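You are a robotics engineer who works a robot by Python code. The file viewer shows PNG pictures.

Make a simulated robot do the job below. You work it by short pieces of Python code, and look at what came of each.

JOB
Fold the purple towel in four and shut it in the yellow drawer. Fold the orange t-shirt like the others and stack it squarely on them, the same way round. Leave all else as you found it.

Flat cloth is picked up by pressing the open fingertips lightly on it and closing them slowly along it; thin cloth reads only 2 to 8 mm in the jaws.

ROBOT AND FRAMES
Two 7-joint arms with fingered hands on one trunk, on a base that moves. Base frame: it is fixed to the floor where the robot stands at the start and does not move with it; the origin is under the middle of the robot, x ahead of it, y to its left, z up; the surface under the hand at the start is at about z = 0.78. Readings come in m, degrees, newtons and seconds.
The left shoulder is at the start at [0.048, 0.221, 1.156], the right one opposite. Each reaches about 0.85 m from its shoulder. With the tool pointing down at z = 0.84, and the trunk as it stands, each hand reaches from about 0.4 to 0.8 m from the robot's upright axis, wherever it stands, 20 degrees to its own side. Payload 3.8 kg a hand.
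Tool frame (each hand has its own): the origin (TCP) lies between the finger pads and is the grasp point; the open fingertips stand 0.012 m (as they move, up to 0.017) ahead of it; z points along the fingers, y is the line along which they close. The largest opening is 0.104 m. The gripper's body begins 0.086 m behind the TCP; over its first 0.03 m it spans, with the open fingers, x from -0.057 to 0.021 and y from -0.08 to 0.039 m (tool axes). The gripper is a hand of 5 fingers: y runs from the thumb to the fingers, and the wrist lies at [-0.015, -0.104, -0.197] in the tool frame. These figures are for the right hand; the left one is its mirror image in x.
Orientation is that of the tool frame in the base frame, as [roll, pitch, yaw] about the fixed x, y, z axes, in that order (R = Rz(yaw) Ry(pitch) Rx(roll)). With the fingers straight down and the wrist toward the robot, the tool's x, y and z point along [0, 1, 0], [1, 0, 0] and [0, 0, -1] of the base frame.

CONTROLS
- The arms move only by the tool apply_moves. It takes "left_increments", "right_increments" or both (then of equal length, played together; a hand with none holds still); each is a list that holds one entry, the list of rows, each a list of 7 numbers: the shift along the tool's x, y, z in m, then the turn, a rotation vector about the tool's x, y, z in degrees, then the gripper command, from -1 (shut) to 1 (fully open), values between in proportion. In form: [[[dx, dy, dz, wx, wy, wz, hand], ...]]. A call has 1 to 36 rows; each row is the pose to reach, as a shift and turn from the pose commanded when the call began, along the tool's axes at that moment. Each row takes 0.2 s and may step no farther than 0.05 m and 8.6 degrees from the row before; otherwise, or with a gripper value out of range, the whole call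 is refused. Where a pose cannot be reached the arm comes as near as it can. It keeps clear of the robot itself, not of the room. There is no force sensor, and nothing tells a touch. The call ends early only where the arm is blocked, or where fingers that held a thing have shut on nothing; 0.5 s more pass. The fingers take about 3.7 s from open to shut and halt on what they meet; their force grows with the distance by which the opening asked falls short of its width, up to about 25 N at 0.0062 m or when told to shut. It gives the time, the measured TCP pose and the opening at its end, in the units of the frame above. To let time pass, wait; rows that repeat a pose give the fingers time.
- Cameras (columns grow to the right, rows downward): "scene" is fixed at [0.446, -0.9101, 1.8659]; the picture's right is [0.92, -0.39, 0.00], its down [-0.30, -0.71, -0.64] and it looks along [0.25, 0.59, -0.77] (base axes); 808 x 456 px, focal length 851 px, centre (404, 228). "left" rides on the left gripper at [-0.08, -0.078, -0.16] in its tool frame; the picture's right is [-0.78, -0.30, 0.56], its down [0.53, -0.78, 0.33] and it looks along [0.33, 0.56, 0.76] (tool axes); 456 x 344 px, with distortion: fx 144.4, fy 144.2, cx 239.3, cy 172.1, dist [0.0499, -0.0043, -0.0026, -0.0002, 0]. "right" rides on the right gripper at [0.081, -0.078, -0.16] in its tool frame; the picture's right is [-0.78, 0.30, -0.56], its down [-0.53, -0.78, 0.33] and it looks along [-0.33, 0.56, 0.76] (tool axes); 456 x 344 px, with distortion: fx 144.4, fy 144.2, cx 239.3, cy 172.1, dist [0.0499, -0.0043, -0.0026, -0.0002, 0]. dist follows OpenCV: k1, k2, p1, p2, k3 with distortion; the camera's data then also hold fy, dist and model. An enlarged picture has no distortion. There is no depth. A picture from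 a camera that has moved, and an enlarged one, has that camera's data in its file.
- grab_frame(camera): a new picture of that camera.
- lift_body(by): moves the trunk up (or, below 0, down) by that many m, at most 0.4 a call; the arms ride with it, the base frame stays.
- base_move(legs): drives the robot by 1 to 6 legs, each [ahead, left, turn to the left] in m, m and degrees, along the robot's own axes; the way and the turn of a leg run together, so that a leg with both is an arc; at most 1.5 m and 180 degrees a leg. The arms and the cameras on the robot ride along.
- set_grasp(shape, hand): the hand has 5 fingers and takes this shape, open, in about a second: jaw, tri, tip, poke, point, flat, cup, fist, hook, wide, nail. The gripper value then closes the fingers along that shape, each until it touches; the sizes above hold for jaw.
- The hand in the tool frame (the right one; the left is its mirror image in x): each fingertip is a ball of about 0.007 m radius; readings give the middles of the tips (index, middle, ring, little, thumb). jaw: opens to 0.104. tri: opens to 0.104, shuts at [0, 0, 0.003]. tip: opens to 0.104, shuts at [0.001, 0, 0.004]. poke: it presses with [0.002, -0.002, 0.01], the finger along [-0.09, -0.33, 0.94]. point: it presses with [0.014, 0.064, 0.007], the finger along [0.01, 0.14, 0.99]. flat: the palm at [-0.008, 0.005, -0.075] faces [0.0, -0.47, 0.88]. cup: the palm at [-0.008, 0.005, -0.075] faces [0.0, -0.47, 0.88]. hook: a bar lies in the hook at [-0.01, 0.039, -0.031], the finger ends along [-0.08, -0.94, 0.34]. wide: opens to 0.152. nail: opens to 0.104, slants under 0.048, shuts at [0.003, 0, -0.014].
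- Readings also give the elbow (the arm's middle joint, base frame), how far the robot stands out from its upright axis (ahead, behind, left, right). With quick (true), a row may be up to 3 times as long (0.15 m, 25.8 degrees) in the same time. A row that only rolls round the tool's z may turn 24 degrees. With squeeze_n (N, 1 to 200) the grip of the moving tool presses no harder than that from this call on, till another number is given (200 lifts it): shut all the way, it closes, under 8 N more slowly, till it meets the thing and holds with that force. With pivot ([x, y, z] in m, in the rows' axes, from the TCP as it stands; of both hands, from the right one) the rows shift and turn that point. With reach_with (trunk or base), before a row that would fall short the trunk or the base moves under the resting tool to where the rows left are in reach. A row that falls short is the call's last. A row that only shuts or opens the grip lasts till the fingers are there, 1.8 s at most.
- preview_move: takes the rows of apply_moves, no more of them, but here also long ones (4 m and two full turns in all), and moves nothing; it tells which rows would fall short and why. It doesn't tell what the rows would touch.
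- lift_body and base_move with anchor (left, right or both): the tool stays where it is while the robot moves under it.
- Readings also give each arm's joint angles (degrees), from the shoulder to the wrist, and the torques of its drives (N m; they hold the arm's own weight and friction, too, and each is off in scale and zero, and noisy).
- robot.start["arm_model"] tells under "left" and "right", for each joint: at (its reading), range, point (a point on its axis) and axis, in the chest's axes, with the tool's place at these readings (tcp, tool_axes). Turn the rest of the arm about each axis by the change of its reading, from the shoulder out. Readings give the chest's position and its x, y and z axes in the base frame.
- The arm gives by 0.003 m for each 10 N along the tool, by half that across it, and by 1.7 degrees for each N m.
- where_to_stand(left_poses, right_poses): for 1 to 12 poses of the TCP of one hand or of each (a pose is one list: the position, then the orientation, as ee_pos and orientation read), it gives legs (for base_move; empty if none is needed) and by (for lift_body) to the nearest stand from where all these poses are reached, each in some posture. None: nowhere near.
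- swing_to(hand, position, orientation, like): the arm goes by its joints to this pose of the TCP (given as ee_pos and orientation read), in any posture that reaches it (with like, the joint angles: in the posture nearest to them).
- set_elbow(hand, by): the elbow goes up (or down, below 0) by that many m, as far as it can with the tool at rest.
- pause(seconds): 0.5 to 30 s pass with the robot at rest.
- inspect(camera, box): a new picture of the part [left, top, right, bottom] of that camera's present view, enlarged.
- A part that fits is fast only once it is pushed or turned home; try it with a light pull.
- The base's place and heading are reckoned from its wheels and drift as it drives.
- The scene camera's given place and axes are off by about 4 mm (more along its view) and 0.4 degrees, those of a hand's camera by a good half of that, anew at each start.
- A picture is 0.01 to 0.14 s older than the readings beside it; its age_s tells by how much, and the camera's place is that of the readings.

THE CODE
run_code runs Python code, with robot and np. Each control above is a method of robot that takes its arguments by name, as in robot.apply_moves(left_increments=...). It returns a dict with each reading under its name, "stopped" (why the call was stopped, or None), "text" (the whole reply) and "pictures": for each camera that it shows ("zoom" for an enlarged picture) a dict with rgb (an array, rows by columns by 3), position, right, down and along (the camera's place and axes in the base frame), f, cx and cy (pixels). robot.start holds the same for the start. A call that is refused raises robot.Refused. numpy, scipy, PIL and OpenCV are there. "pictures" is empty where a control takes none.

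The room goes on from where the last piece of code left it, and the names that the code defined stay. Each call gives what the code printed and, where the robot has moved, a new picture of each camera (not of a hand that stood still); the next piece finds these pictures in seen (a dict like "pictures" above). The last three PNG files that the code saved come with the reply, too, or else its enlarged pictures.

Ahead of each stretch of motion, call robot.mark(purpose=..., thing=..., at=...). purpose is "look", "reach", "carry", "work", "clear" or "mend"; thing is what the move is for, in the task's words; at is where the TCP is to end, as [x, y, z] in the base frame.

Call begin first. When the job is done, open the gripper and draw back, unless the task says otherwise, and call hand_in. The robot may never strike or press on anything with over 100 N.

Request:
begin()

```text
The code runs in /workdir/runs/start0.
t: 0.0
left_ee_pos: [0.5986, 0.08, 0.9237]
left_orientation: [179.8, 0.0, 90.2]
left_gripper_width: 0.1037
left_shape: jaw
left_fingertips: [[-0.0065, 0.0579, 0.0026], [0.0109, 0.0589, 0.004], [0.0276, 0.0597, 0.0], [0.0431, 0.0575, -0.0183], [0.0002, -0.0592, 0.0023]]
left_joint angles: [49.5, 10.8, -31.0, 94.7, 11.6, -93.2, 31.5]
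left_joint torques: [14.73, -1.59, 3.81, 5.72, -0.58, 0.89, 0.1]
left_elbow: [0.26, 0.261, 0.958]
right_ee_pos: [0.4831, -0.3599, 0.9573]
right_orientation: [-180.0, 0.1, 90.0]
right_gripper_width: 0.1037
right_shape: jaw
right_fingertips: [[0.0067, 0.0582, 0.0032], [-0.0102, 0.0595, 0.0042], [-0.0287, 0.0589, 0.0], [-0.0433, 0.058, -0.0189], [-0.0003, -0.0594, 0.0018]]
right_joint angles: [27.1, 88.6, -19.2, 119.6, -111.5, 59.6, -144.5]
right_joint torques: [7.08, 8.19, 7.09, -0.53, -0.5, -0.75, 0.2]
right_elbow: [0.0801, -0.5131, 1.15]
trunk travel left (down, up): [-0.233, 0.223]
robot x, y, heading: [-0.0013, 0.0014, 0.1]
stands out: [0.67, 0.32, 0.33, 0.58]
chest position: [0.0084, 0.0, 1.1611]
chest axes: [[0.9913, 0.0, -0.1312], [0.0, 1.0, 0.0001], [0.1312, -0.0001, 0.9913]]
at 0 s; pictures: scene, right, left
```

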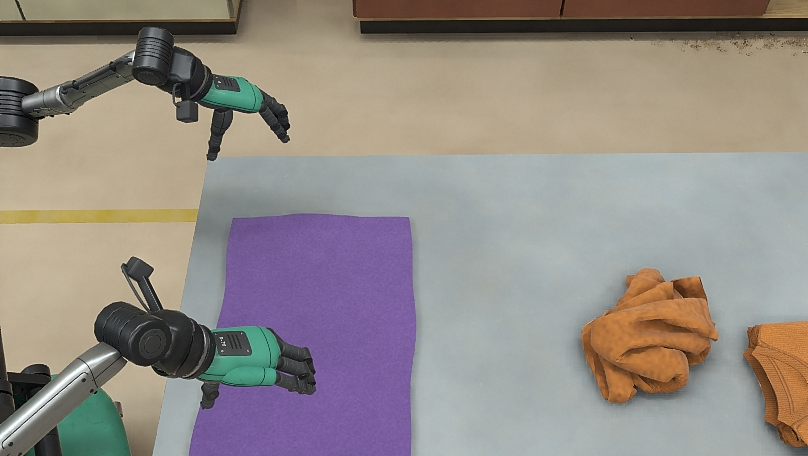

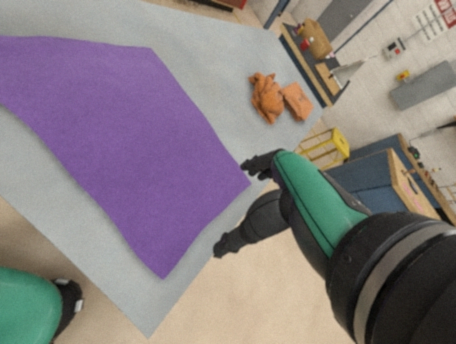

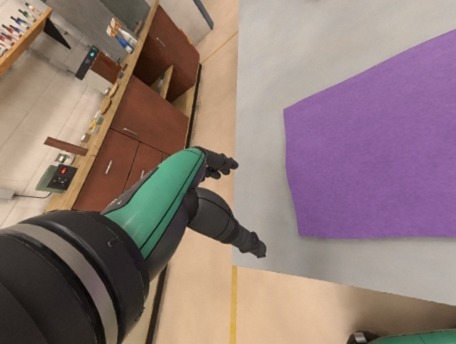

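```python
import numpy as np, cv2, os
from PIL import Image
print(robot.start.keys())
for k,v in robot.start['pictures'].items():
    print(k,{a:(b if a!='rgb' else b.shape) for a,b in v.items()})
print(robot.start['arm_model'])
print(os.getcwd(), os.listdir('.'))
for k,v in robot.start['pictures'].items():
    im=Image.fromarray(v['rgb']); s=2 if k=='scene' else 3
    im.resize((im.width*s,im.height*s),Image.LANCZOS).save(f'{k}_0.png')
```

```text
dict_keys(['stopped', 'text', 't', 'left_ee_pos', 'left_orientation', 'left_gripper_width', 'left_shape', 'left_fingertips', 'left_joint angles', 'left_joint torques', 'left_elbow', 'right_ee_pos', 'right_orientation', 'right_gripper_width', 'right_shape', 'right_fingertips', 'right_joint angles', 'right_joint torques', 'right_elbow', 'trunk travel left (down, up)', 'robot x, y, heading', 'stands out', 'chest position', 'chest axes', 'pictures', 'arm_model'])
scene {'position': array([ 0.446 , -0.9101,  1.8659]), 'right': array([ 0.9196, -0.3928,  0.    ]), 'down': array([-0.3019, -0.7068, -0.6398]), 'along': array([ 0.2513,  0.5884, -0.7686]), 'f': 850.9, 'cx': 404.0, 'cy': 228.0, 'age_s': 0.105, 'rgb': (456, 808, 3)}
right {'position': array([ 0.406 , -0.2797,  1.1169]), 'right': array([ 0.2953, -0.7756,  0.5579]), 'down': array([-0.7773, -0.5346, -0.3316]), 'along': array([ 0.5554, -0.3358, -0.7607]), 'f': 144.4, 'cx': 239.3, 'cy': 172.1, 'fy': 144.2, 'dist': array([ 0.0499, -0.0043, -0.0026, -0.0002,  0.    ]), 'model': 'radial', 'age_s': 0.091, 'rgb': (344, 456, 3)}
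left {'position': array([ 5.1900e-01, -7.0000e-04,  1.0829e+00]), 'right': array([-0.292 , -0.7767, -0.558 ]), 'down': array([-0.777 ,  0.5328, -0.3352]), 'along': array([ 0.5577,  0.3357, -0.7591]), 'f': 144.4, 'cx': 239.3, 'cy': 172.1, 'fy': 144.2, 'dist': array([ 0.0499, -0.0043, -0.0026, -0.0002,  0.    ]), 'model': 'radial', 'age_s': 0.093, 'rgb': (344, 456, 3)}
{'left': {'at': [49.52, 10.81, -31.03, 94.69, 11.64, -93.18, 31.54], 'range': [[-66.0, 170.0], [-23.0, 147.0], [-147.0, 147.0], [2.0, 144.0], [-164.0, 164.0], [-115.0, 115.0], [-172.0, 172.0]], 'point': [[0.0397, 0.1522, 0.0002], [0.0397, 0.2212, 0.0002], [0.1052, 0.2376, -0.0556], [0.2766, 0.261, -0.1685], [0.3596, 0.2107, -0.1188], [0.4859, 0.0947, 0.0238], [0.5246, 0.0948, -0.0152]], 'axis': [[0.0, -1.0, 0.0001], [0.649, 0.0001, 0.7608], [-0.7473, -0.1874, 0.6375], [-0.2123, -0.8417, -0.4964], [-0.5664, 0.52, -0.6394], [-0.3686, -0.8537, -0.3677], [-0.7045, -0.0015, 0.7097]], 'slides': [False, False, False, False, False, False, False], 'tcp': [0.6161, 0.0799, -0.1574], 'tool_axes': [[-0.0031, 1.0, -0.001], [0.9908, 0.0032, 0.1356], [0.1356, -0.0005, -0.9908]]}, 'right': {'at': [27.12, 88.63, -19.21, 119.58, -111.52, 59.55, -144.5], 'range': [[-66.0, 170.0], [-23.0, 147.0], [-147.0, 147.0], [2.0, 144.0], [-164.0, 164.0], [-115.0, 115.0], [-172.0, 172.0]], 'point': [[0.0397, -0.152, 0.0002], [0.0397, -0.221, 0.0002], [0.0406, -0.3086, -0.0016], [0.0722, -0.5127, -0.0018], [0.1767, -0.4858, 0.0133], [0.3676, -0.3742, 0.0424], [0.4062, -0.3743, 0.0033]], 'axis': [[0.0, -1.0, 0.0001], [-0.8899, 0.0, -0.4561], [0.0109, -0.9997, -0.0212], [-0.1379, -0.0225, 0.9902], [0.8559, 0.5003, 0.1305], [-0.4131, 0.8135, -0.4094], [0.7019, -0.0021, -0.7123]], 'slides': [False, False, False, False, False, False, False], 'tcp':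 [0.4972, -0.3597, -0.1394], 'tool_axes': [[0.0008, 1.0, -0.0022], [0.9913, -0.0004, 0.1319], [0.1319, -0.0023, -0.9913]]}}
/workdir/runs/start0 ['now.json', '.link', '.new', '.mark', '.shown', 'printed.txt', 'pics']
at 0 s; pictures: scene_0.png, right_0.png, left_0.png
```

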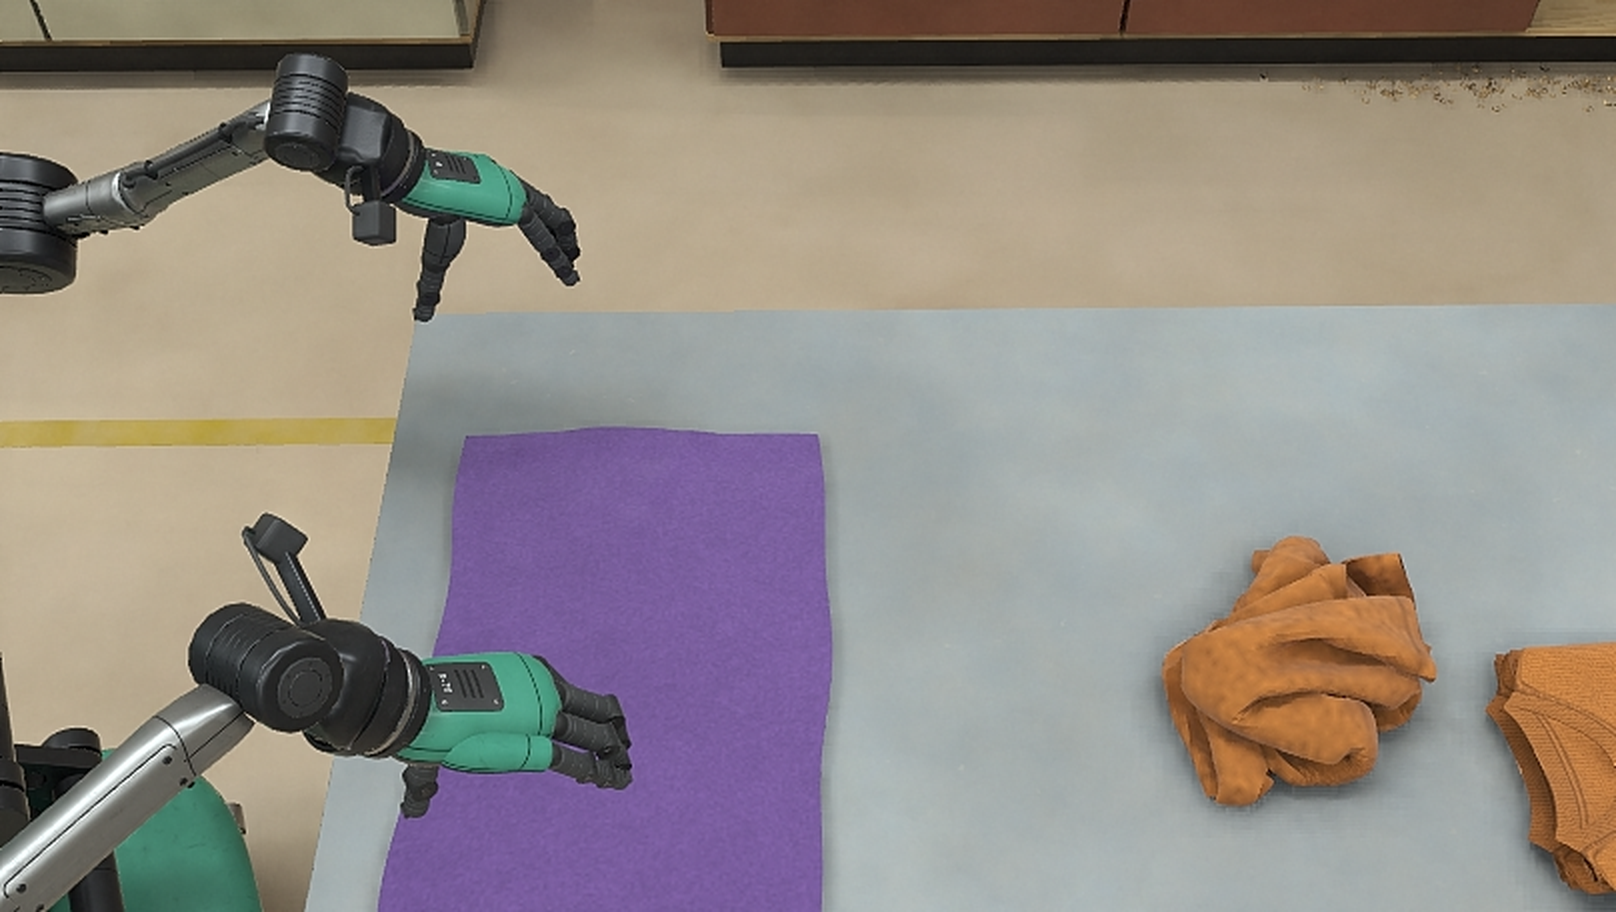

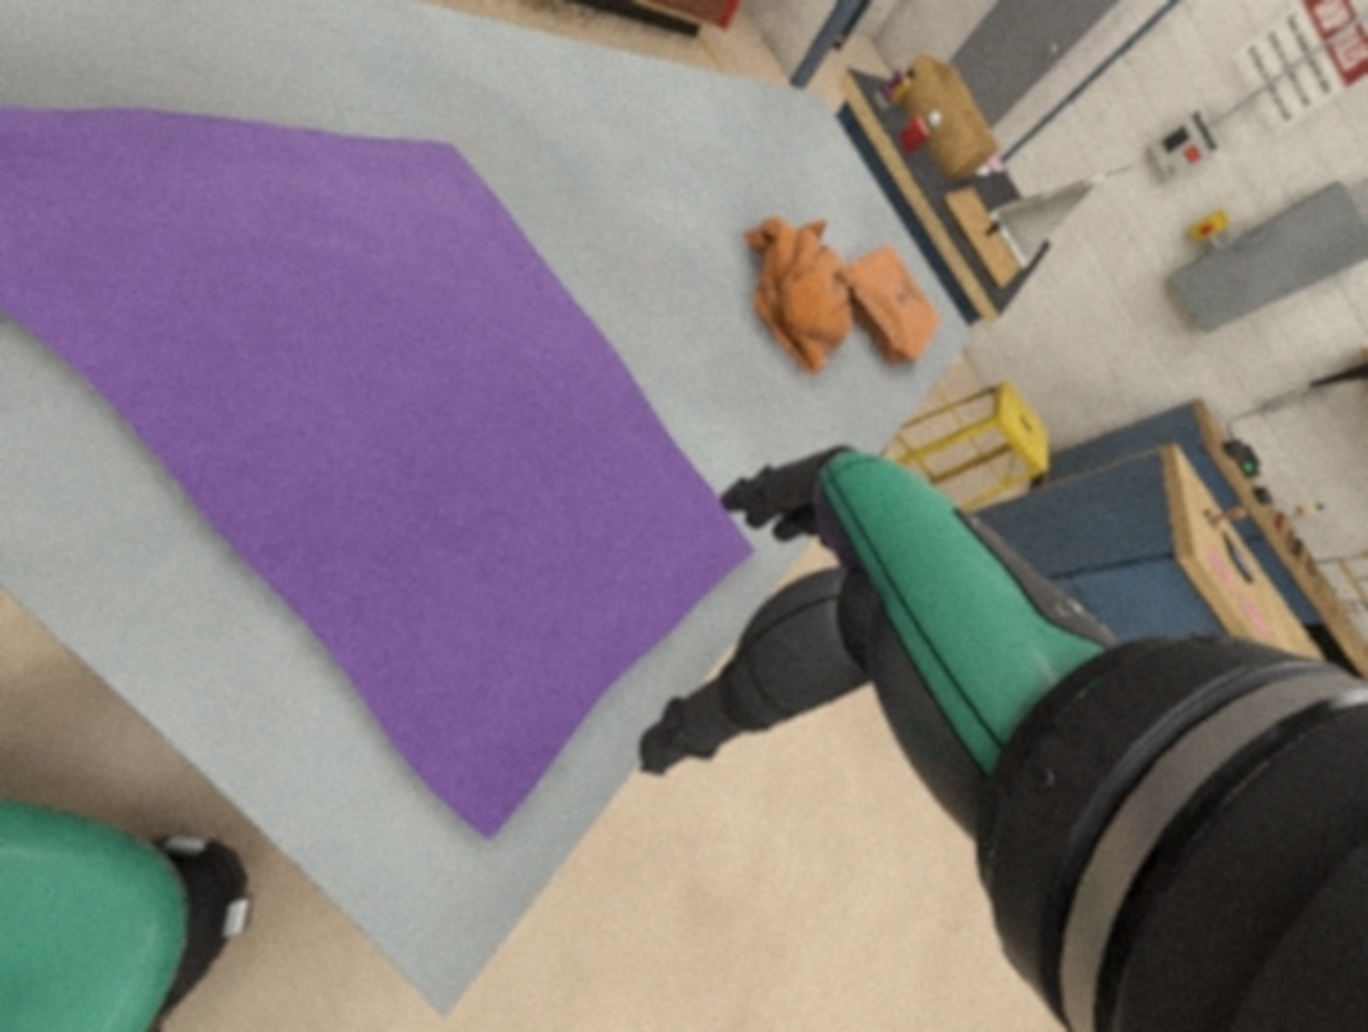

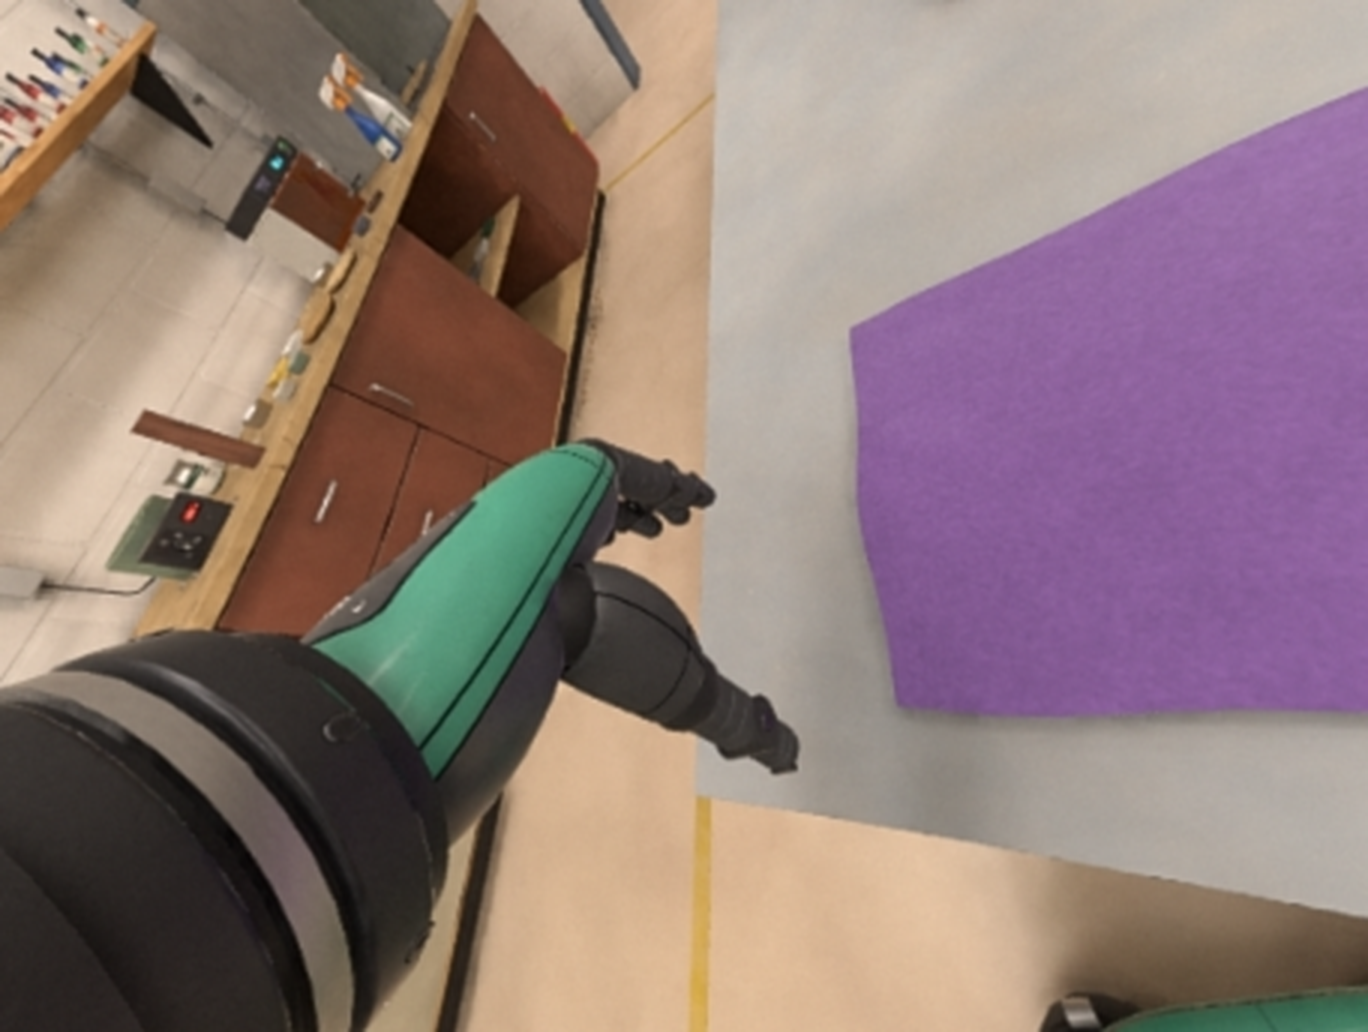

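```python
from scipy.spatial.transform import Rotation as Rot, Slerp
from PIL import ImageDraw
def ray(p,u,v):
    if 'dist' in p and p.get('dist') is not None:
        K=np.array([[p['f'],0,p['cx']],[0,p.get('fy',p['f']),p['cy']],[0,0,1.]])
        xy=cv2.undistortPointsIter(np.array([[[u,v]]],float),K,np.array(p['dist'],float),None,None,(3,100,1e-9))[0,0]
    else: xy=[(u-p['cx'])/p['f'],(v-p['cy'])/p['f']]
    d=xy[0]*np.array(p['right'])+xy[1]*np.array(p['down'])+np.array(p['along'])
    return d/np.linalg.norm(d)
def hit(p,u,v,z=0.78):
    d=ray(p,u,v); o=np.array(p['position']); return o+d*(z-o[2])/d[2]
def proj(p,P):
    P=np.asarray(P,float); Q=P-np.array(p['position'])
    x=Q@np.array(p['right']);y=Q@np.array(p['down']);z=Q@np.array(p['along'])
    zz=np.where(z>1e-3,z,np.nan)
    x=x/zz;y=y/zz
    if 'dist' in p and p.get('dist') is not None:
        k1,k2,p1,p2,k3=p['dist']; r2=x*x+y*y
        s=1+k1*r2+k2*r2*r2+k3*r2**3
        s=np.where(r2<6,s,np.nan)
        x,y=x*s+2*p1*x*y+p2*(r2+2*x*x), y*s+p1*(r2+2*y*y)+2*p2*x*y
    return np.stack([p['f']*x+p['cx'],p.get('fy',p['f'])*y+p['cy']],-1)
def tri(obs):
    A=np.zeros((3,3));b=np.zeros(3)
    for p,u,v in obs:
        d=ray(p,u,v);M=np.eye(3)-np.outer(d,d);A+=M;b+=M@np.array(p['position'])
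    X=np.linalg.solve(A,b)
    return X,[float(np.linalg.norm(np.cross(X-np.array(p['position']),ray(p,u,v)))) for p,u,v in obs]
S0=robot.start['pictures']
sc,ri,le=S0['scene'],S0['right'],S0['left']
print('towel far-left corner', tri([(sc,410,217.5),(le,851/3,327/3),(ri,455/3,146/3)]))
print('towel near-left corner', tri([(sc,233,218),(le,897/3,707/3)]))
print('table corner', tri([(sc,207,156),(le,696/3,796/3)]))
for n,(p,u,v) in dict(tw1=(sc,410,217.5),tw2=(sc,233,218),tw3=(ri,490/3,838/3),tw4=(ri,752/3,550/3),tb1=(sc,207,156),tb1b=(sc,807,152),tb1c=(sc,153,455),tb2=(ri,445/3,1015/3),tb3=(ri,975/3,325/3),tb4=(ri,820/3,95/3)).items():
    print(n,hit(p,u,v).round(3))
```

```text
towel far-left corner (array([ 0.82555784, -0.05353895,  0.77843305]), [0.007000664839453335, 0.005157908934255728, 0.002135738538198824])
towel near-left corner (array([0.54761219, 0.07066752, 0.76110865]), [6.081833726534814e-05, 6.0818337265730256e-05])
table corner (array([0.54797269, 0.2680309 , 0.72711683]), [5.799325819935721e-05, 5.799325819917543e-05])
tw1 [ 0.819 -0.062  0.78 ]
tw2 [0.546 0.054 0.78 ]
tw3 [ 0.365 -0.365  0.78 ]
tw4 [ 0.641 -0.479  0.78 ]
tb1 [0.543 0.213 0.78 ]
tb1b [ 1.535 -0.2    0.78 ]
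tb1c [ 0.33  -0.314  0.78 ]
tb2 [ 0.298 -0.386  0.78 ]
tb3 [ 1.613 -0.911  0.78 ]
tb4 [ 1.789 -0.295  0.78 ]
at 0 s; pictures: none, as the robot has not moved
```

```python
def sv(p,name):
    Image.fromarray(p['rgb']).save(name)
z1=robot.inspect(camera='scene',box=[560,240,808,456])['pictures']['zoom']
z2=robot.inspect(camera='right',box=[230,50,330,130])['pictures']['zoom']
z3=robot.inspect(camera='right',box=[280,100,456,240])['pictures']['zoom']
print(z1['rgb'].shape,{k:v for k,v in z2.items() if k!='rgb'})
```

```text
(456, 808, 3) {'position': array([ 0.406 , -0.2797,  1.1169]), 'right': array([ 0.2953, -0.7756,  0.5579]), 'down': array([-0.7773, -0.5346, -0.3316]), 'along': array([ 0.5554, -0.3358, -0.7607]), 'f': 652.0, 'cx': 48.6, 'cy': 532.0, 'age_s': 0.091}
at 0 s; pictures: 002_zoom.png, 003_zoom.png, 004_zoom.png
```

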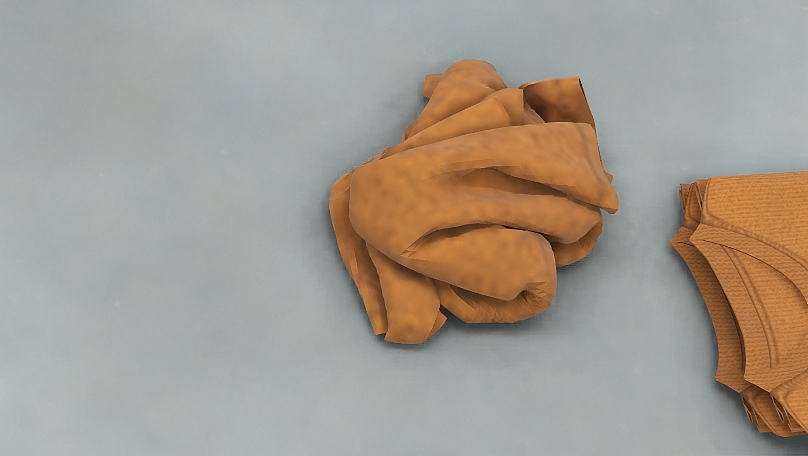

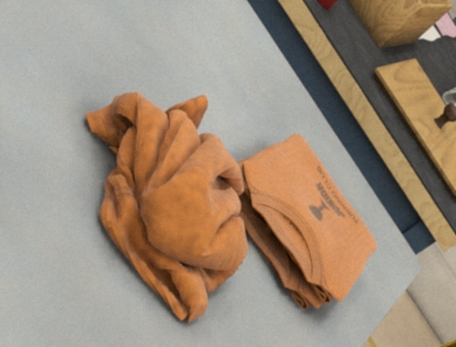

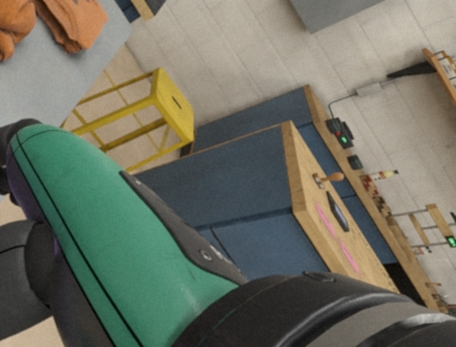

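```python
z1=robot.inspect(camera='scene',box=[708,305,808,456])['pictures']['zoom']
z2=robot.inspect(camera='right',box=[270,75,325,125])['pictures']['zoom']
z3=robot.inspect(camera='left',box=[0,0,240,220])['pictures']['zoom']
for i,z in enumerate([z1,z2,z3]):
    im=Image.fromarray(z['rgb']); im.resize((im.width*2,im.height*2),Image.LANCZOS).save(f'z{i}.png')
```

```text
at 0 s; pictures: z0.png, z1.png, z2.png
```

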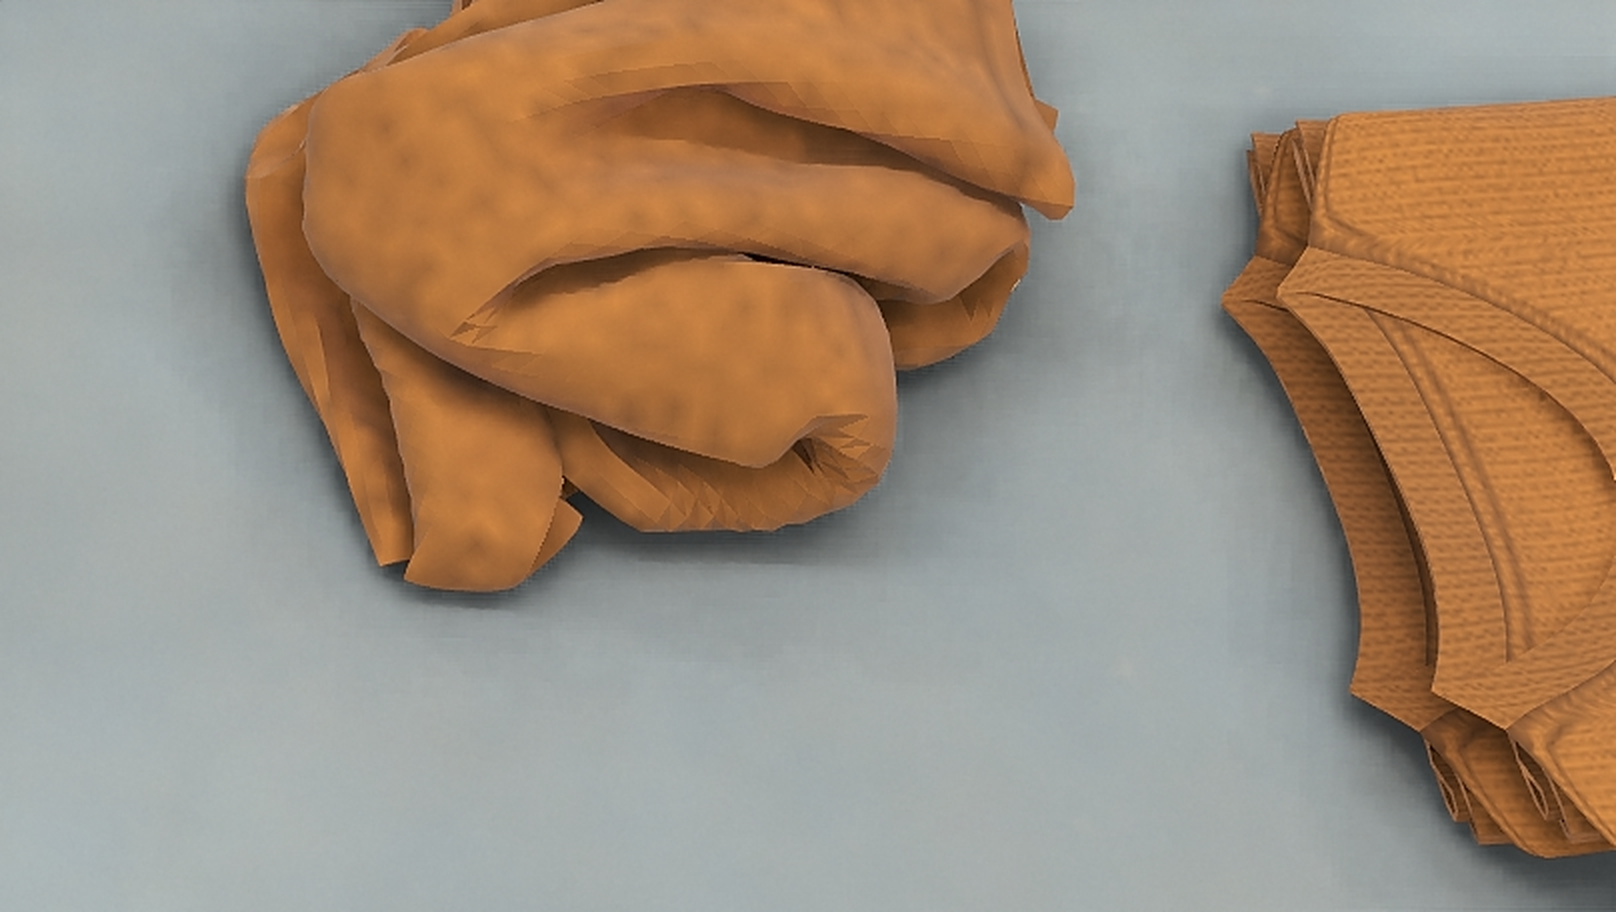

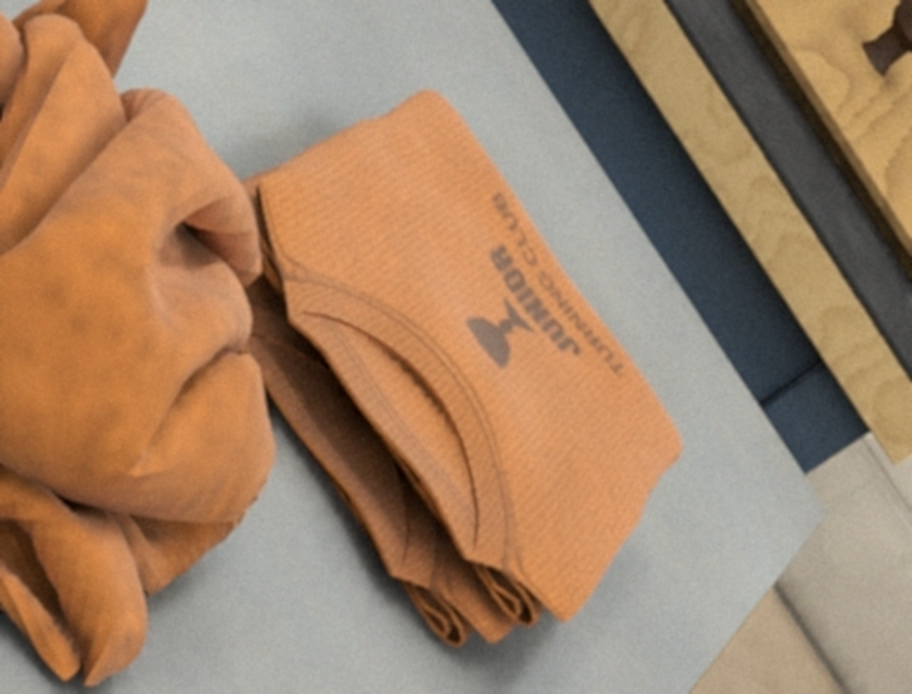

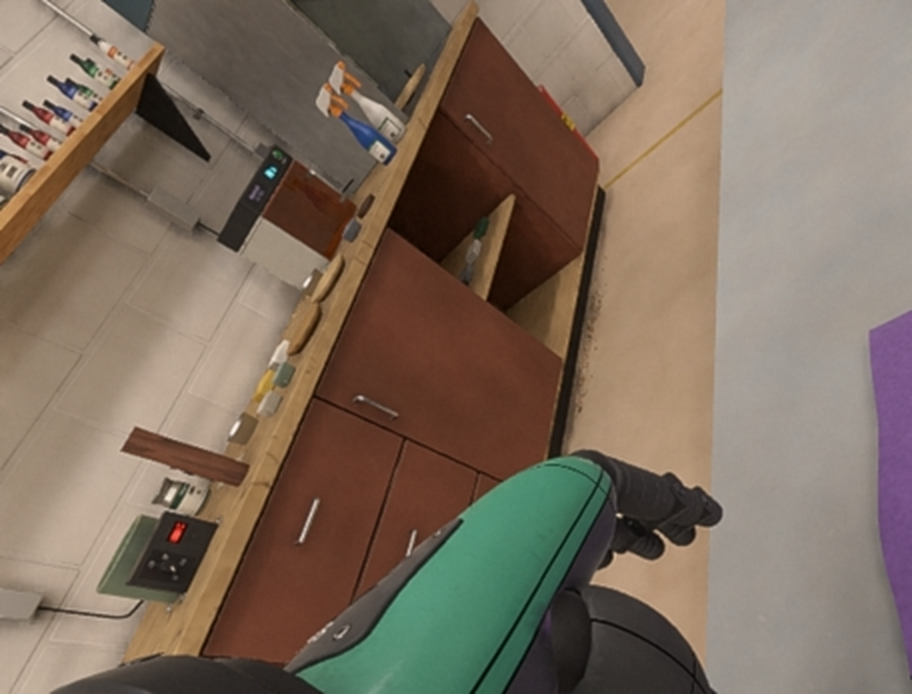

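```python
TH=np.deg2rad(-23.13)
EX=np.array([np.cos(TH),np.sin(TH),0]);EY=np.array([-np.sin(TH),np.cos(TH),0]);EZ=np.array([0,0,1.])
RT=np.stack([EX,EY,EZ],1)
def T2B(p): return RT@np.asarray(p,float)
def B2T(p): return RT.T@np.asarray(p,float)
def ortho(p,x0,x1,y0,y1,z=0.78,ppm=1000,grid=0.05,name=None,pts=None):
    xs=np.arange(x0,x1,1/ppm);ys=np.arange(y1,y0,-1/ppm)
    XX,YY=np.meshgrid(xs,ys)
    P=XX[...,None]*EX+YY[...,None]*EY+z*EZ
    uv=np.nan_to_num(proj(p,P),nan=-99).astype(np.float32)
    im=cv2.remap(p['rgb'],uv[...,0]-0.5,uv[...,1]-0.5,cv2.INTER_CUBIC)
    raw=im.copy()
    I=Image.fromarray(im);d=ImageDraw.Draw(I,'RGBA')
    if grid:
        for x in np.arange(np.ceil(x0/grid)*grid,x1,grid):
            u=(x-x0)*ppm;d.line([(u,0),(u,I.height)],fill=(255,255,255,60));d.text((u+2,2),f'{x:.2f}',fill=(255,255,0,255))
        for y in np.arange(np.ceil(y0/grid)*grid,y1,grid):
            v=(y1-y)*ppm;d.line([(0,v),(I.width,v)],fill=(255,255,255,60));d.text((2,v+2),f'{y:.2f}',fill=(255,255,0,255))
    if pts is not None:
        for q in pts:
            u=(q[0]-x0)*ppm;v=(y1-q[1])*ppm;d.ellipse([u-3,v-3,u+3,v+3],outline=(255,0,0,255))
    if name:I.save(name)
    return raw
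for n,p in S0.items(): ortho(p,0.3,1.9,-0.35,0.55,z=0.775,ppm=900,grid=0.1,name=f'o_{n}.png')
```

```text
at 0 s; pictures: o_scene.png, o_right.png, o_left.png
```

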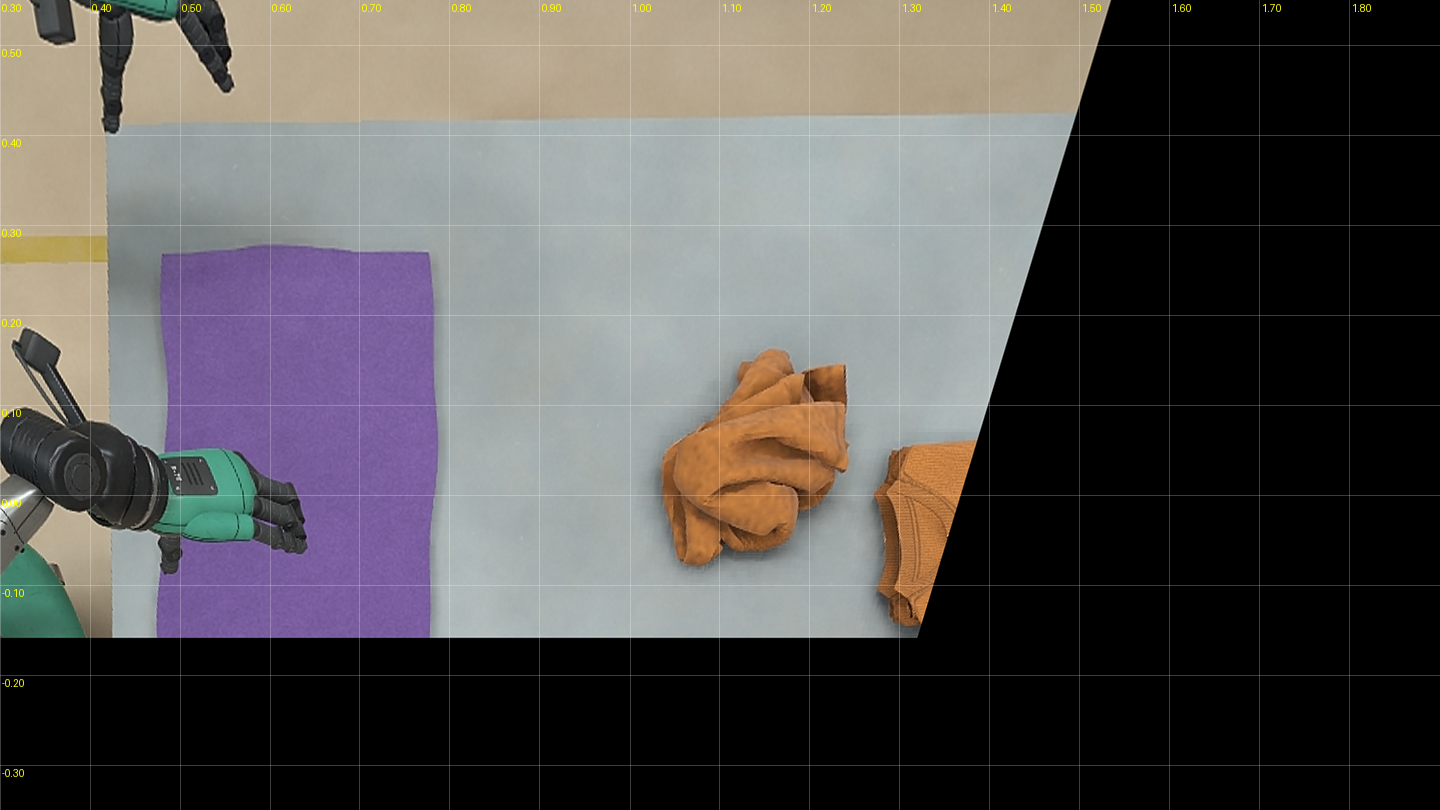

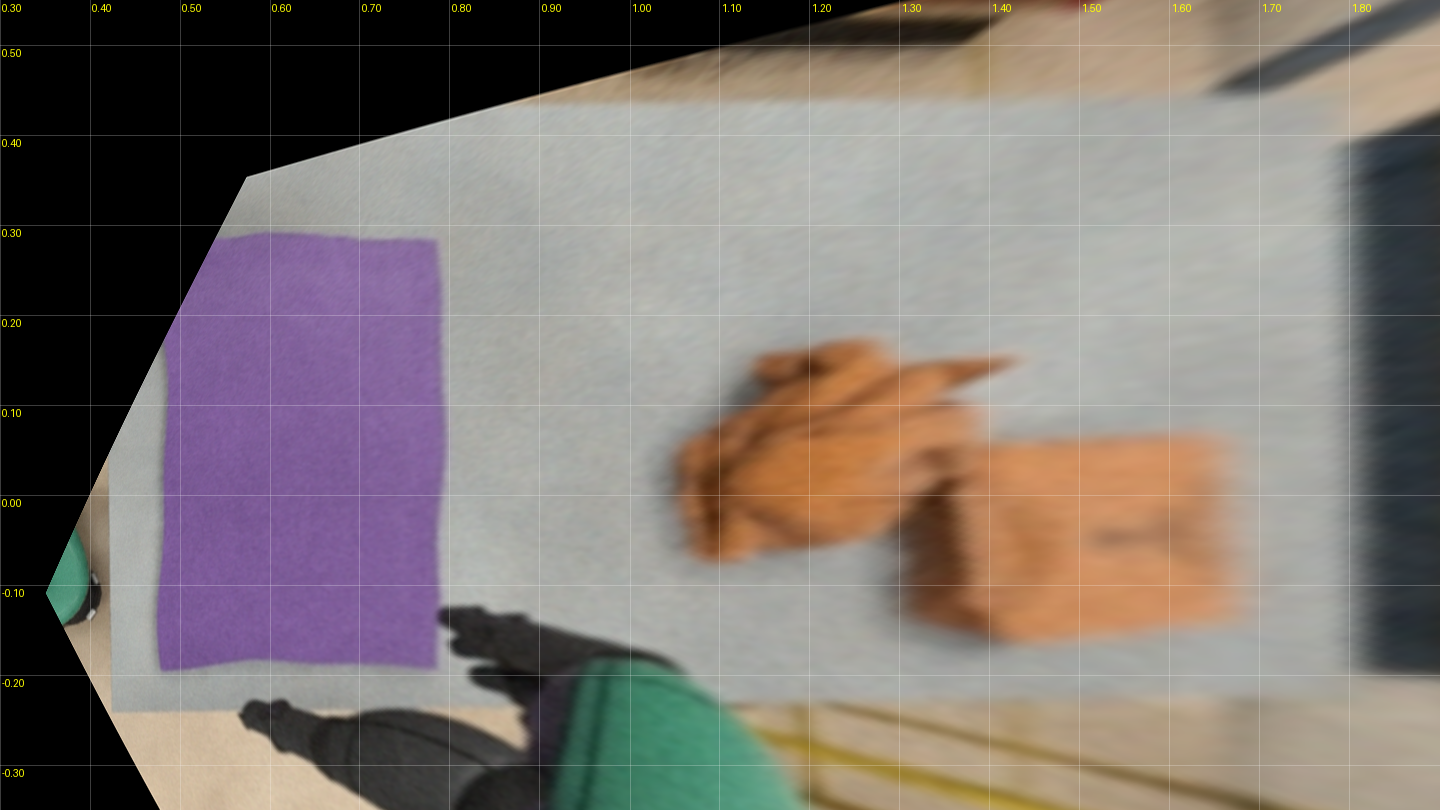

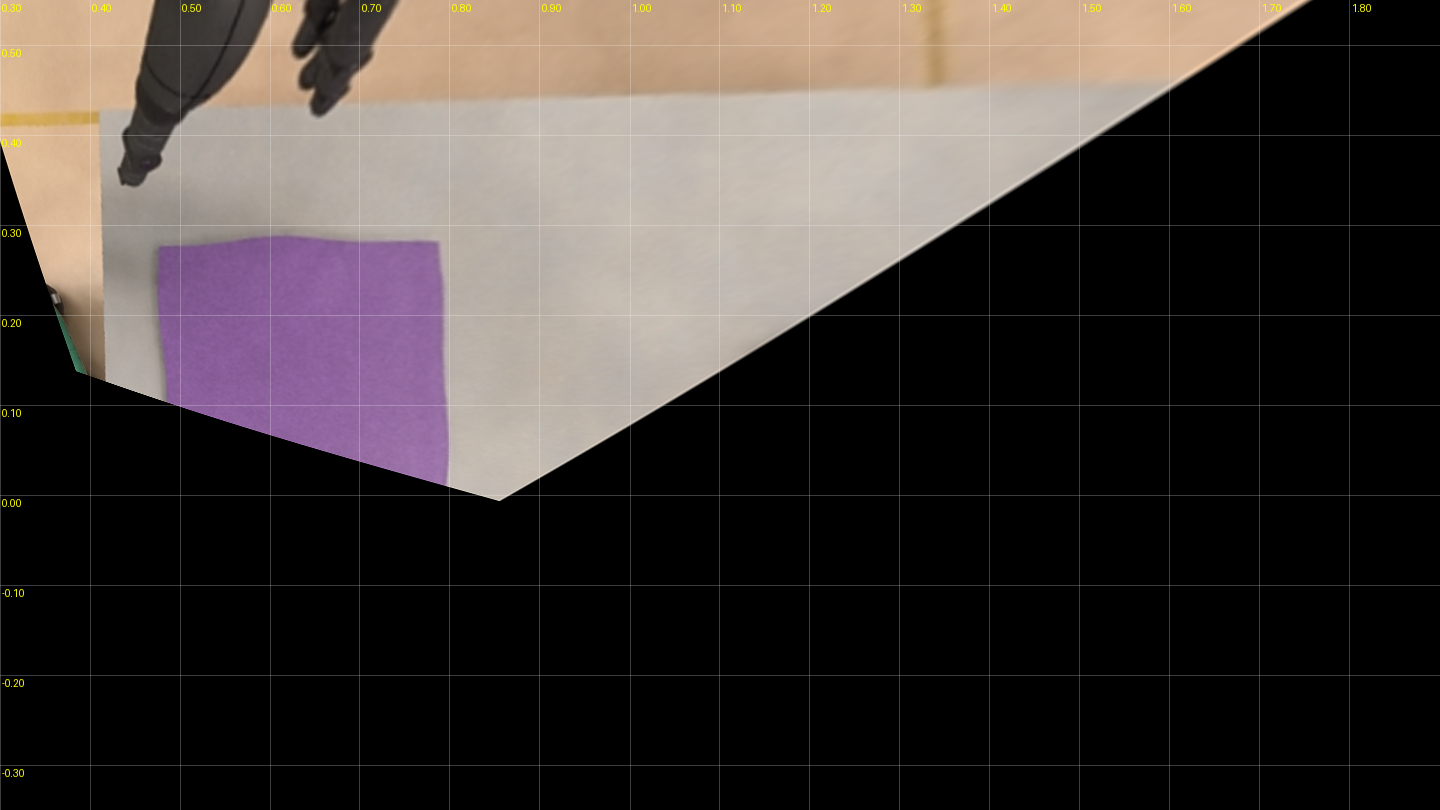

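```python
ST=dict(robot.start)
cmd={}; grip={'left':1.0,'right':1.0}
def Rm(o): return Rot.from_euler('xyz',o,degrees=True).as_matrix()
def eul(R): return Rot.from_matrix(R).as_euler('xyz',degrees=True)
def sync(r,hands=('left','right')):
    for h in hands: cmd[h]=(np.array(r[h+'_ee_pos'],float),Rm(r[h+'_orientation']))
sync(ST)
def RR(psi,tilt=0,tdir=0):
    """tool rotation in TABLE frame: y along psi, fingers down, then leaning by tilt so that z points toward heading tdir"""
    a=np.deg2rad(psi);y=np.array([np.cos(a),np.sin(a),0]);z=np.array([0,0,-1.]);R=np.stack([np.cross(y,z),y,z],1)
    b=np.deg2rad(tdir);ax=np.cross(z,[np.cos(b),np.sin(b),0])
    return Rot.from_rotvec(ax*np.deg2rad(tilt)).as_matrix()@R
def pose6(pT,RT_): return [float(v) for v in list(T2B(pT))+list(eul(RT@RT_))]
def G(w): return float(np.clip(w/0.104*2-1,-1,1))
def cur(h): return B2T(cmd[h][0]),RT.T@cmd[h][1]
def show(r):
    s=f"t={r['t']} stopped={r['stopped']} base={r['robot x, y, heading']} chest={r['chest position']}"
    for h in('left','right'):
        p=B2T(r[h+'_ee_pos']);R=RT.T@Rm(r[h+'_orientation'])
        s+=f"\n {h}: T{p.round(4)} err{((p-cur(h)[0])*1000).round(1)} y{R[:,1].round(2)} z{R[:,2].round(2)} w={r[h+'_gripper_width']} q={np.round(r[h+'_joint angles']).astype(int).tolist()} tq={r[h+'_joint torques']}"
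    print(s)
def torows(h,seq):
    p0,R0=cmd[h];rows=[]
    for p,R,g in seq:
        d=R0.T@(T2B(p)-p0);w=Rot.from_matrix(R0.T@RT@R).as_rotvec(degrees=True)
        rows.append([float(v) for v in list(d)+list(w)]+[float(g)])
    return rows
LOG=[]
def play(left=None,right=None,quiet=False,**kw):
    """left/right: lists of (posT,RT,grip), one per row"""
    global ST
    seqs={h:list(s) for h,s in(('left',left),('right',right)) if s}
    n=max(len(s) for s in seqs.values())
    for s in seqs.values(): s+= [s[-1]]*(n-len(s))
    for i in range(0,n,36):
        a={h+'_increments':[torows(h,s[i:i+36])] for h,s in seqs.items()}
        r=robot.apply_moves(**a,**kw);ST=r;LOG.append(r)
        for h,s in seqs.items():
            p,R,g=s[i:i+36][-1];cmd[h]=(T2B(p),RT@R);grip[h]=g
        if r['stopped']:
            print('STOPPED',r['stopped']);print(r['text'][:900]);show(r);sync(r,seqs.keys());return r
    if not quiet: show(r)
    return r
def prev(left=None,right=None):
    seqs={h:list(s) for h,s in(('left',left),('right',right)) if s}
    n=max(len(s) for s in seqs.values())
    for s in seqs.values(): s+= [s[-1]]*(n-len(s))
    idx=np.unique(np.round(np.linspace(0,n-1,min(n,36))).astype(int))
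    r=robot.preview_move(**{h+'_increments':[torows(h,[s[i] for i in idx])] for h,s in seqs.items()})
    print(r['text'][:1500]);return r
from scipy.interpolate import PchipInterpolator
def dense(start,wps,m=40):
    pts=[start]+list(wps);P=np.array([w[0] for w in pts],float);k=np.arange(len(pts))
    t=np.linspace(0,len(pts)-1,m*(len(pts)-1)+1)
    pos=PchipInterpolator(k,P)(t) if len(pts)>2 else P[0]+t[:,None]*(P[1]-P[0])
    return t,pos,Slerp(k,Rot.from_matrix([w[1] for w in pts]))(t),np.interp(t,k,[w[2] for w in pts])
def plan(left=None,right=None,v=0.04,w=7.0,start=None,nmin=1):
    """waypoints (posT,R,grip), same count for both hands; smooth common timing"""
    D={}
    for h,wps in(('left',left),('right',right)):
        if wps: D[h]=dense(start[h] if start else (*cur(h),grip[h]),wps)
    c=0
    for t,pos,Rs,g in D.values():
        c=np.maximum(c,np.maximum(np.linalg.norm(np.diff(pos,axis=0),axis=1)/v,np.rad2deg((Rs[1:]*Rs[:-1].inv()).magnitude())/w))
    s=np.r_[0,np.cumsum(c+1e-6)];n=max(nmin,int(np.ceil(s[-1]*1.12+0.5)))
    u=np.arange(1,n+1)/n
    e=min(0.5,1.0/n*1.0)   # ease in and out over a row
    vv=np.minimum(1,np.minimum(np.linspace(0,1,1001)/e,np.linspace(1,0,1001)/e));cum=np.cumsum(vv);cum/=cum[-1]
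    sq=np.interp(u,np.linspace(0,1,1001),cum)*s[-1]
    out={}
    for h,(t,pos,Rs,g) in D.items():
        tq=np.clip(np.interp(sq,s,t),0,t[-1]);tq[-1]=t[-1]
        Rq=Slerp(t,Rs)(tq).as_matrix()
        out[h]=[(np.array([np.interp(a,t,pos[:,j]) for j in range(3)]),Rq[i],float(np.interp(a,t,g))) for i,a in enumerate(tq)]
    return out
def mark(purpose,thing,pT): robot.mark(purpose=purpose,thing=thing,at=[float(x) for x in T2B(pT)])
def cat(*plans):
    out={}
    for p in plans:
        for h,s in p.items(): out.setdefault(h,[]).extend(s)
    return out
def last(pl): return {h:s[-1] for h,s in pl.items()}
Lp=[pose6([0.762,0.245,0.795],RR(-90)),pose6([0.63,0.245,0.93],RR(-90,20,0)),pose6([0.495,0.245,0.80],RR(-90,35,0))]
Rp=[pose6([0.762,-0.16,0.795],RR(90)),pose6([0.63,-0.16,0.93],RR(90,20,0)),pose6([0.495,-0.16,0.80],RR(90,35,0))]
r=robot.where_to_stand(left_poses=Lp,right_poses=Rp);print(r)
# room layout on the floor
for n,(p,u,v) in dict(cabL=(sc,360,33),cabR=(sc,807,30),cab2=(sc,237,34),line=(sc,100,217),base=(sc,125,440)).items(): print(n,B2T(hit(p,u,v,0)).round(2))
for n,(p,u,v) in dict(stool=(ri,900/3,445/3),blue=(ri,975/3,512/3)).items(): print(n,B2T(hit(p,u,v,0)).round(2))
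for n,(p,u,v,z) in dict(bluetop1=(ri,1170/3,447/3,0.9),bluetop2=(ri,1185/3,555/3,0.9),bluetop3=(ri,1275/3,640/3,0.9),stooltop=(ri,1025/3,430/3,0.65),endbench=(ri,990/3,320/3,0.85),endbench2=(ri,845/3,75/3,0.85)).items(): print(n,B2T(hit(p,u,v,z)).round(2),B2T(ray(p,u,v)).round(3))
```

```text
{'stopped': None, 'text': 'legs: None\nby: None', 'legs': None, 'by': None, 'pictures': {}}
cabL [0.61 1.79 0.  ]
cabR [2.19 1.8  0.  ]
cab2 [0.18 1.78 0.  ]
line [-0.11  0.93  0.  ]
base [ 0.11  0.24 -0.  ]
stool [ 2.75 -0.59  0.  ]
blue [ 3.03 -1.22  0.  ]
bluetop1 [ 2.3  -0.89  0.9 ] [ 0.911 -0.399 -0.109]
bluetop2 [ 1.68 -0.88  0.9 ] [ 0.829 -0.539 -0.15 ]
bluetop3 [ 1.96 -1.36  0.9 ] [ 0.755 -0.647 -0.111]
stooltop [ 2.19 -0.62  0.65] [ 0.925 -0.284 -0.252]
endbench [ 1.67 -0.2   0.85] [ 0.972 -0.084 -0.219]
endbench2 [1.7  0.39 0.85] [ 0.91   0.362 -0.2  ]
at 0 s; pictures: scene
```

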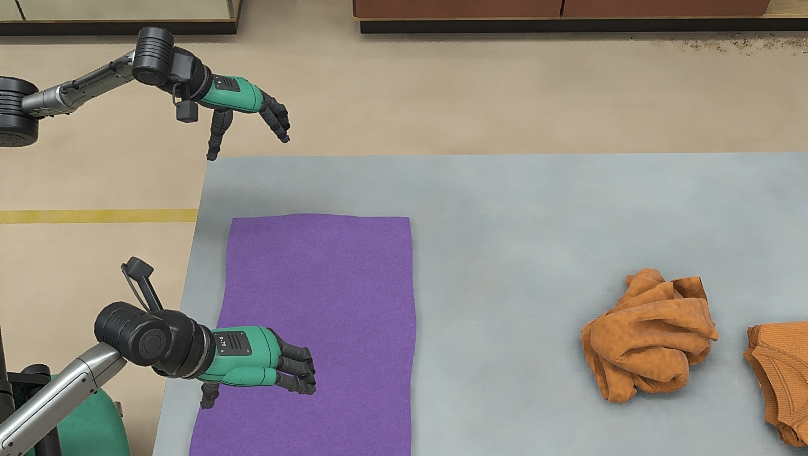

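```python
from scipy.optimize import least_squares
AM=robot.start['arm_model']
def rod(a,t):
    K=np.array([[0,-a[2],a[1]],[a[2],0,-a[0]],[-a[1],a[0],0]]);return np.eye(3)+np.sin(t)*K+(1-np.cos(t))*K@K
MD={}
for h,m in AM.items():
    ax=np.array(m['axis']);ax/=np.linalg.norm(ax,axis=1)[:,None]
    U,_,Vt=np.linalg.svd(np.array(m['tool_axes']).T)
    MD[h]=dict(q0=np.array(m['at']),ax=ax,pt=np.array(m['point']),tcp=np.array(m['tcp']),R=U@Vt,lim=np.array(m['range']))
def fk(h,q,full=False):
    m=MD[h];R=np.eye(3);t=np.zeros(3);pts=[];axs=[]
    for i in range(7):
        pts.append(R@m['pt'][i]+t);axs.append(R@m['ax'][i])
        Ri=rod(m['ax'][i],np.deg2rad(q[i]-m['q0'][i]));t=R@(m['pt'][i]-Ri@m['pt'][i])+t;R=R@Ri
    p=R@m['tcp']+t;Rr=R@m['R']
    return (p,Rr,np.array(pts),np.array(axs)) if full else (p,Rr)
def chest_of(r): return B2T(r['chest position']),RT.T@np.array(r['chest axes']).T
def chest_at(x,y,hd,z=1.161,pitch=7.54,fwd=0.0097):
    Rz=Rot.from_euler('z',hd,degrees=True).as_matrix()
    return np.array([x,y,z])+Rz@[fwd,0,0],Rz@Rot.from_euler('y',pitch,degrees=True).as_matrix()
def ik1(h,pc,Rc,q,margin=3,it=60):
    lo=MD[h]['lim'][:,0]+margin;hi=MD[h]['lim'][:,1]-margin;q=np.clip(np.array(q,float),lo,hi)
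    for k in range(it):
        p,R,pts,axs=fk(h,q,True)
        e=np.r_[pc-p,0.25*Rot.from_matrix(Rc@R.T).as_rotvec()]
        if np.linalg.norm(e)<5e-4:break
        J=np.r_[np.cross(axs,p-pts).T,0.25*axs.T]
        free=np.ones(7)
        for _ in range(2):
            Jf=J*free;dq=Jf.T@np.linalg.solve(Jf@Jf.T+4e-4*np.eye(6),e)
            blk=((q<=lo+1e-6)&(dq<0))|((q>=hi-1e-6)&(dq>0))
            if not blk.any():break
            free[blk]=0
        dq=np.rad2deg(dq);dq*=min(1,20/(np.abs(dq).max()+1e-9));q=np.clip(q+dq,lo,hi)
    return q,float(np.linalg.norm(e))
rng=np.random.default_rng(0)
def ik(h,p,R,ch,seeds=None,n=8):
    pc=ch[1].T@(np.array(p)-ch[0]);Rc=ch[1].T@R;best=None
    ss=list(seeds or [])+[MD[h]['q0']]+[rng.uniform(MD[h]['lim'][:,0],MD[h]['lim'][:,1])*0.7 for _ in range(n)]
    for s in ss:
        q,e=ik1(h,pc,Rc,s)
        if best is None or e<best[1]:best=(q,e)
        if e<1e-3:break
    return best
def track(h,seq,ch,q):
    out=[]
    for p,R,g in seq:
        q,e=ik1(h,ch[1].T@(np.array(p)-ch[0]),ch[1].T@R,q);out.append((q,e))
    return out
p,R=fk('left',ST['left_joint angles']);ch=chest_of(ST);print(T2B(ch[0]+ch[1]@p),ST['left_ee_pos'])
ch=chest_at(0.03,0.04,0)
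for h,sg,Y in(('left',-1,0.245),('right',1,-0.16)):
  for X,z in((0.762,0.795),(0.495,0.80)):
    for psi in(0,30,45,60,90):
        print(h,X,psi,[ (tl,round(ik(h,[X,Y,z],RR(sg*psi,tl,0),ch,n=4)[1],3)) for tl in(0,20,40)])
```

```text
[0.59847032 0.08011749 0.92422378] [0.5986, 0.08, 0.9237]
left 0.762 0 [(0, 0.0), (20, 0.0), (40, 0.0)]
left 0.762 30 [(0, 0.001), (20, 0.0), (40, 0.0)]
left 0.762 45 [(0, 0.019), (20, 0.0), (40, 0.0)]
left 0.762 60 [(0, 0.04), (20, 0.0), (40, 0.0)]
left 0.762 90 [(0, 0.077), (20, 0.031), (40, 0.0)]
left 0.495 0 [(0, 0.0), (20, 0.0), (40, 0.0)]
left 0.495 30 [(0, 0.0), (20, 0.0), (40, 0.0)]
left 0.495 45 [(0, 0.0), (20, 0.0), (40, 0.0)]
left 0.495 60 [(0, 0.0), (20, 0.0), (40, 0.0)]
left 0.495 90 [(0, 0.0), (20, 0.0), (40, 0.0)]
right 0.762 0 [(0, 0.0), (20, 0.0), (40, 0.0)]
right 0.762 30 [(0, 0.001), (20, 0.0), (40, 0.0)]
right 0.762 45 [(0, 0.019), (20, 0.0), (40, 0.0)]
right 0.762 60 [(0, 0.04), (20, 0.0), (40, 0.0)]
right 0.762 90 [(0, 0.082), (20, 0.029), (40, 0.0)]
right 0.495 0 [(0, 0.0), (20, 0.0), (40, 0.0)]
right 0.495 30 [(0, 0.0), (20, 0.0), (40, 0.0)]
right 0.495 45 [(0, 0.0), (20, 0.0), (40, 0.0)]
right 0.495 60 [(0, 0.0), (20, 0.0), (40, 0.0)]
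right 0.495 90 [(0, 0.0), (20, 0.0), (40, 0.0)]
at 0 s; pictures: none, as the robot has not moved
```

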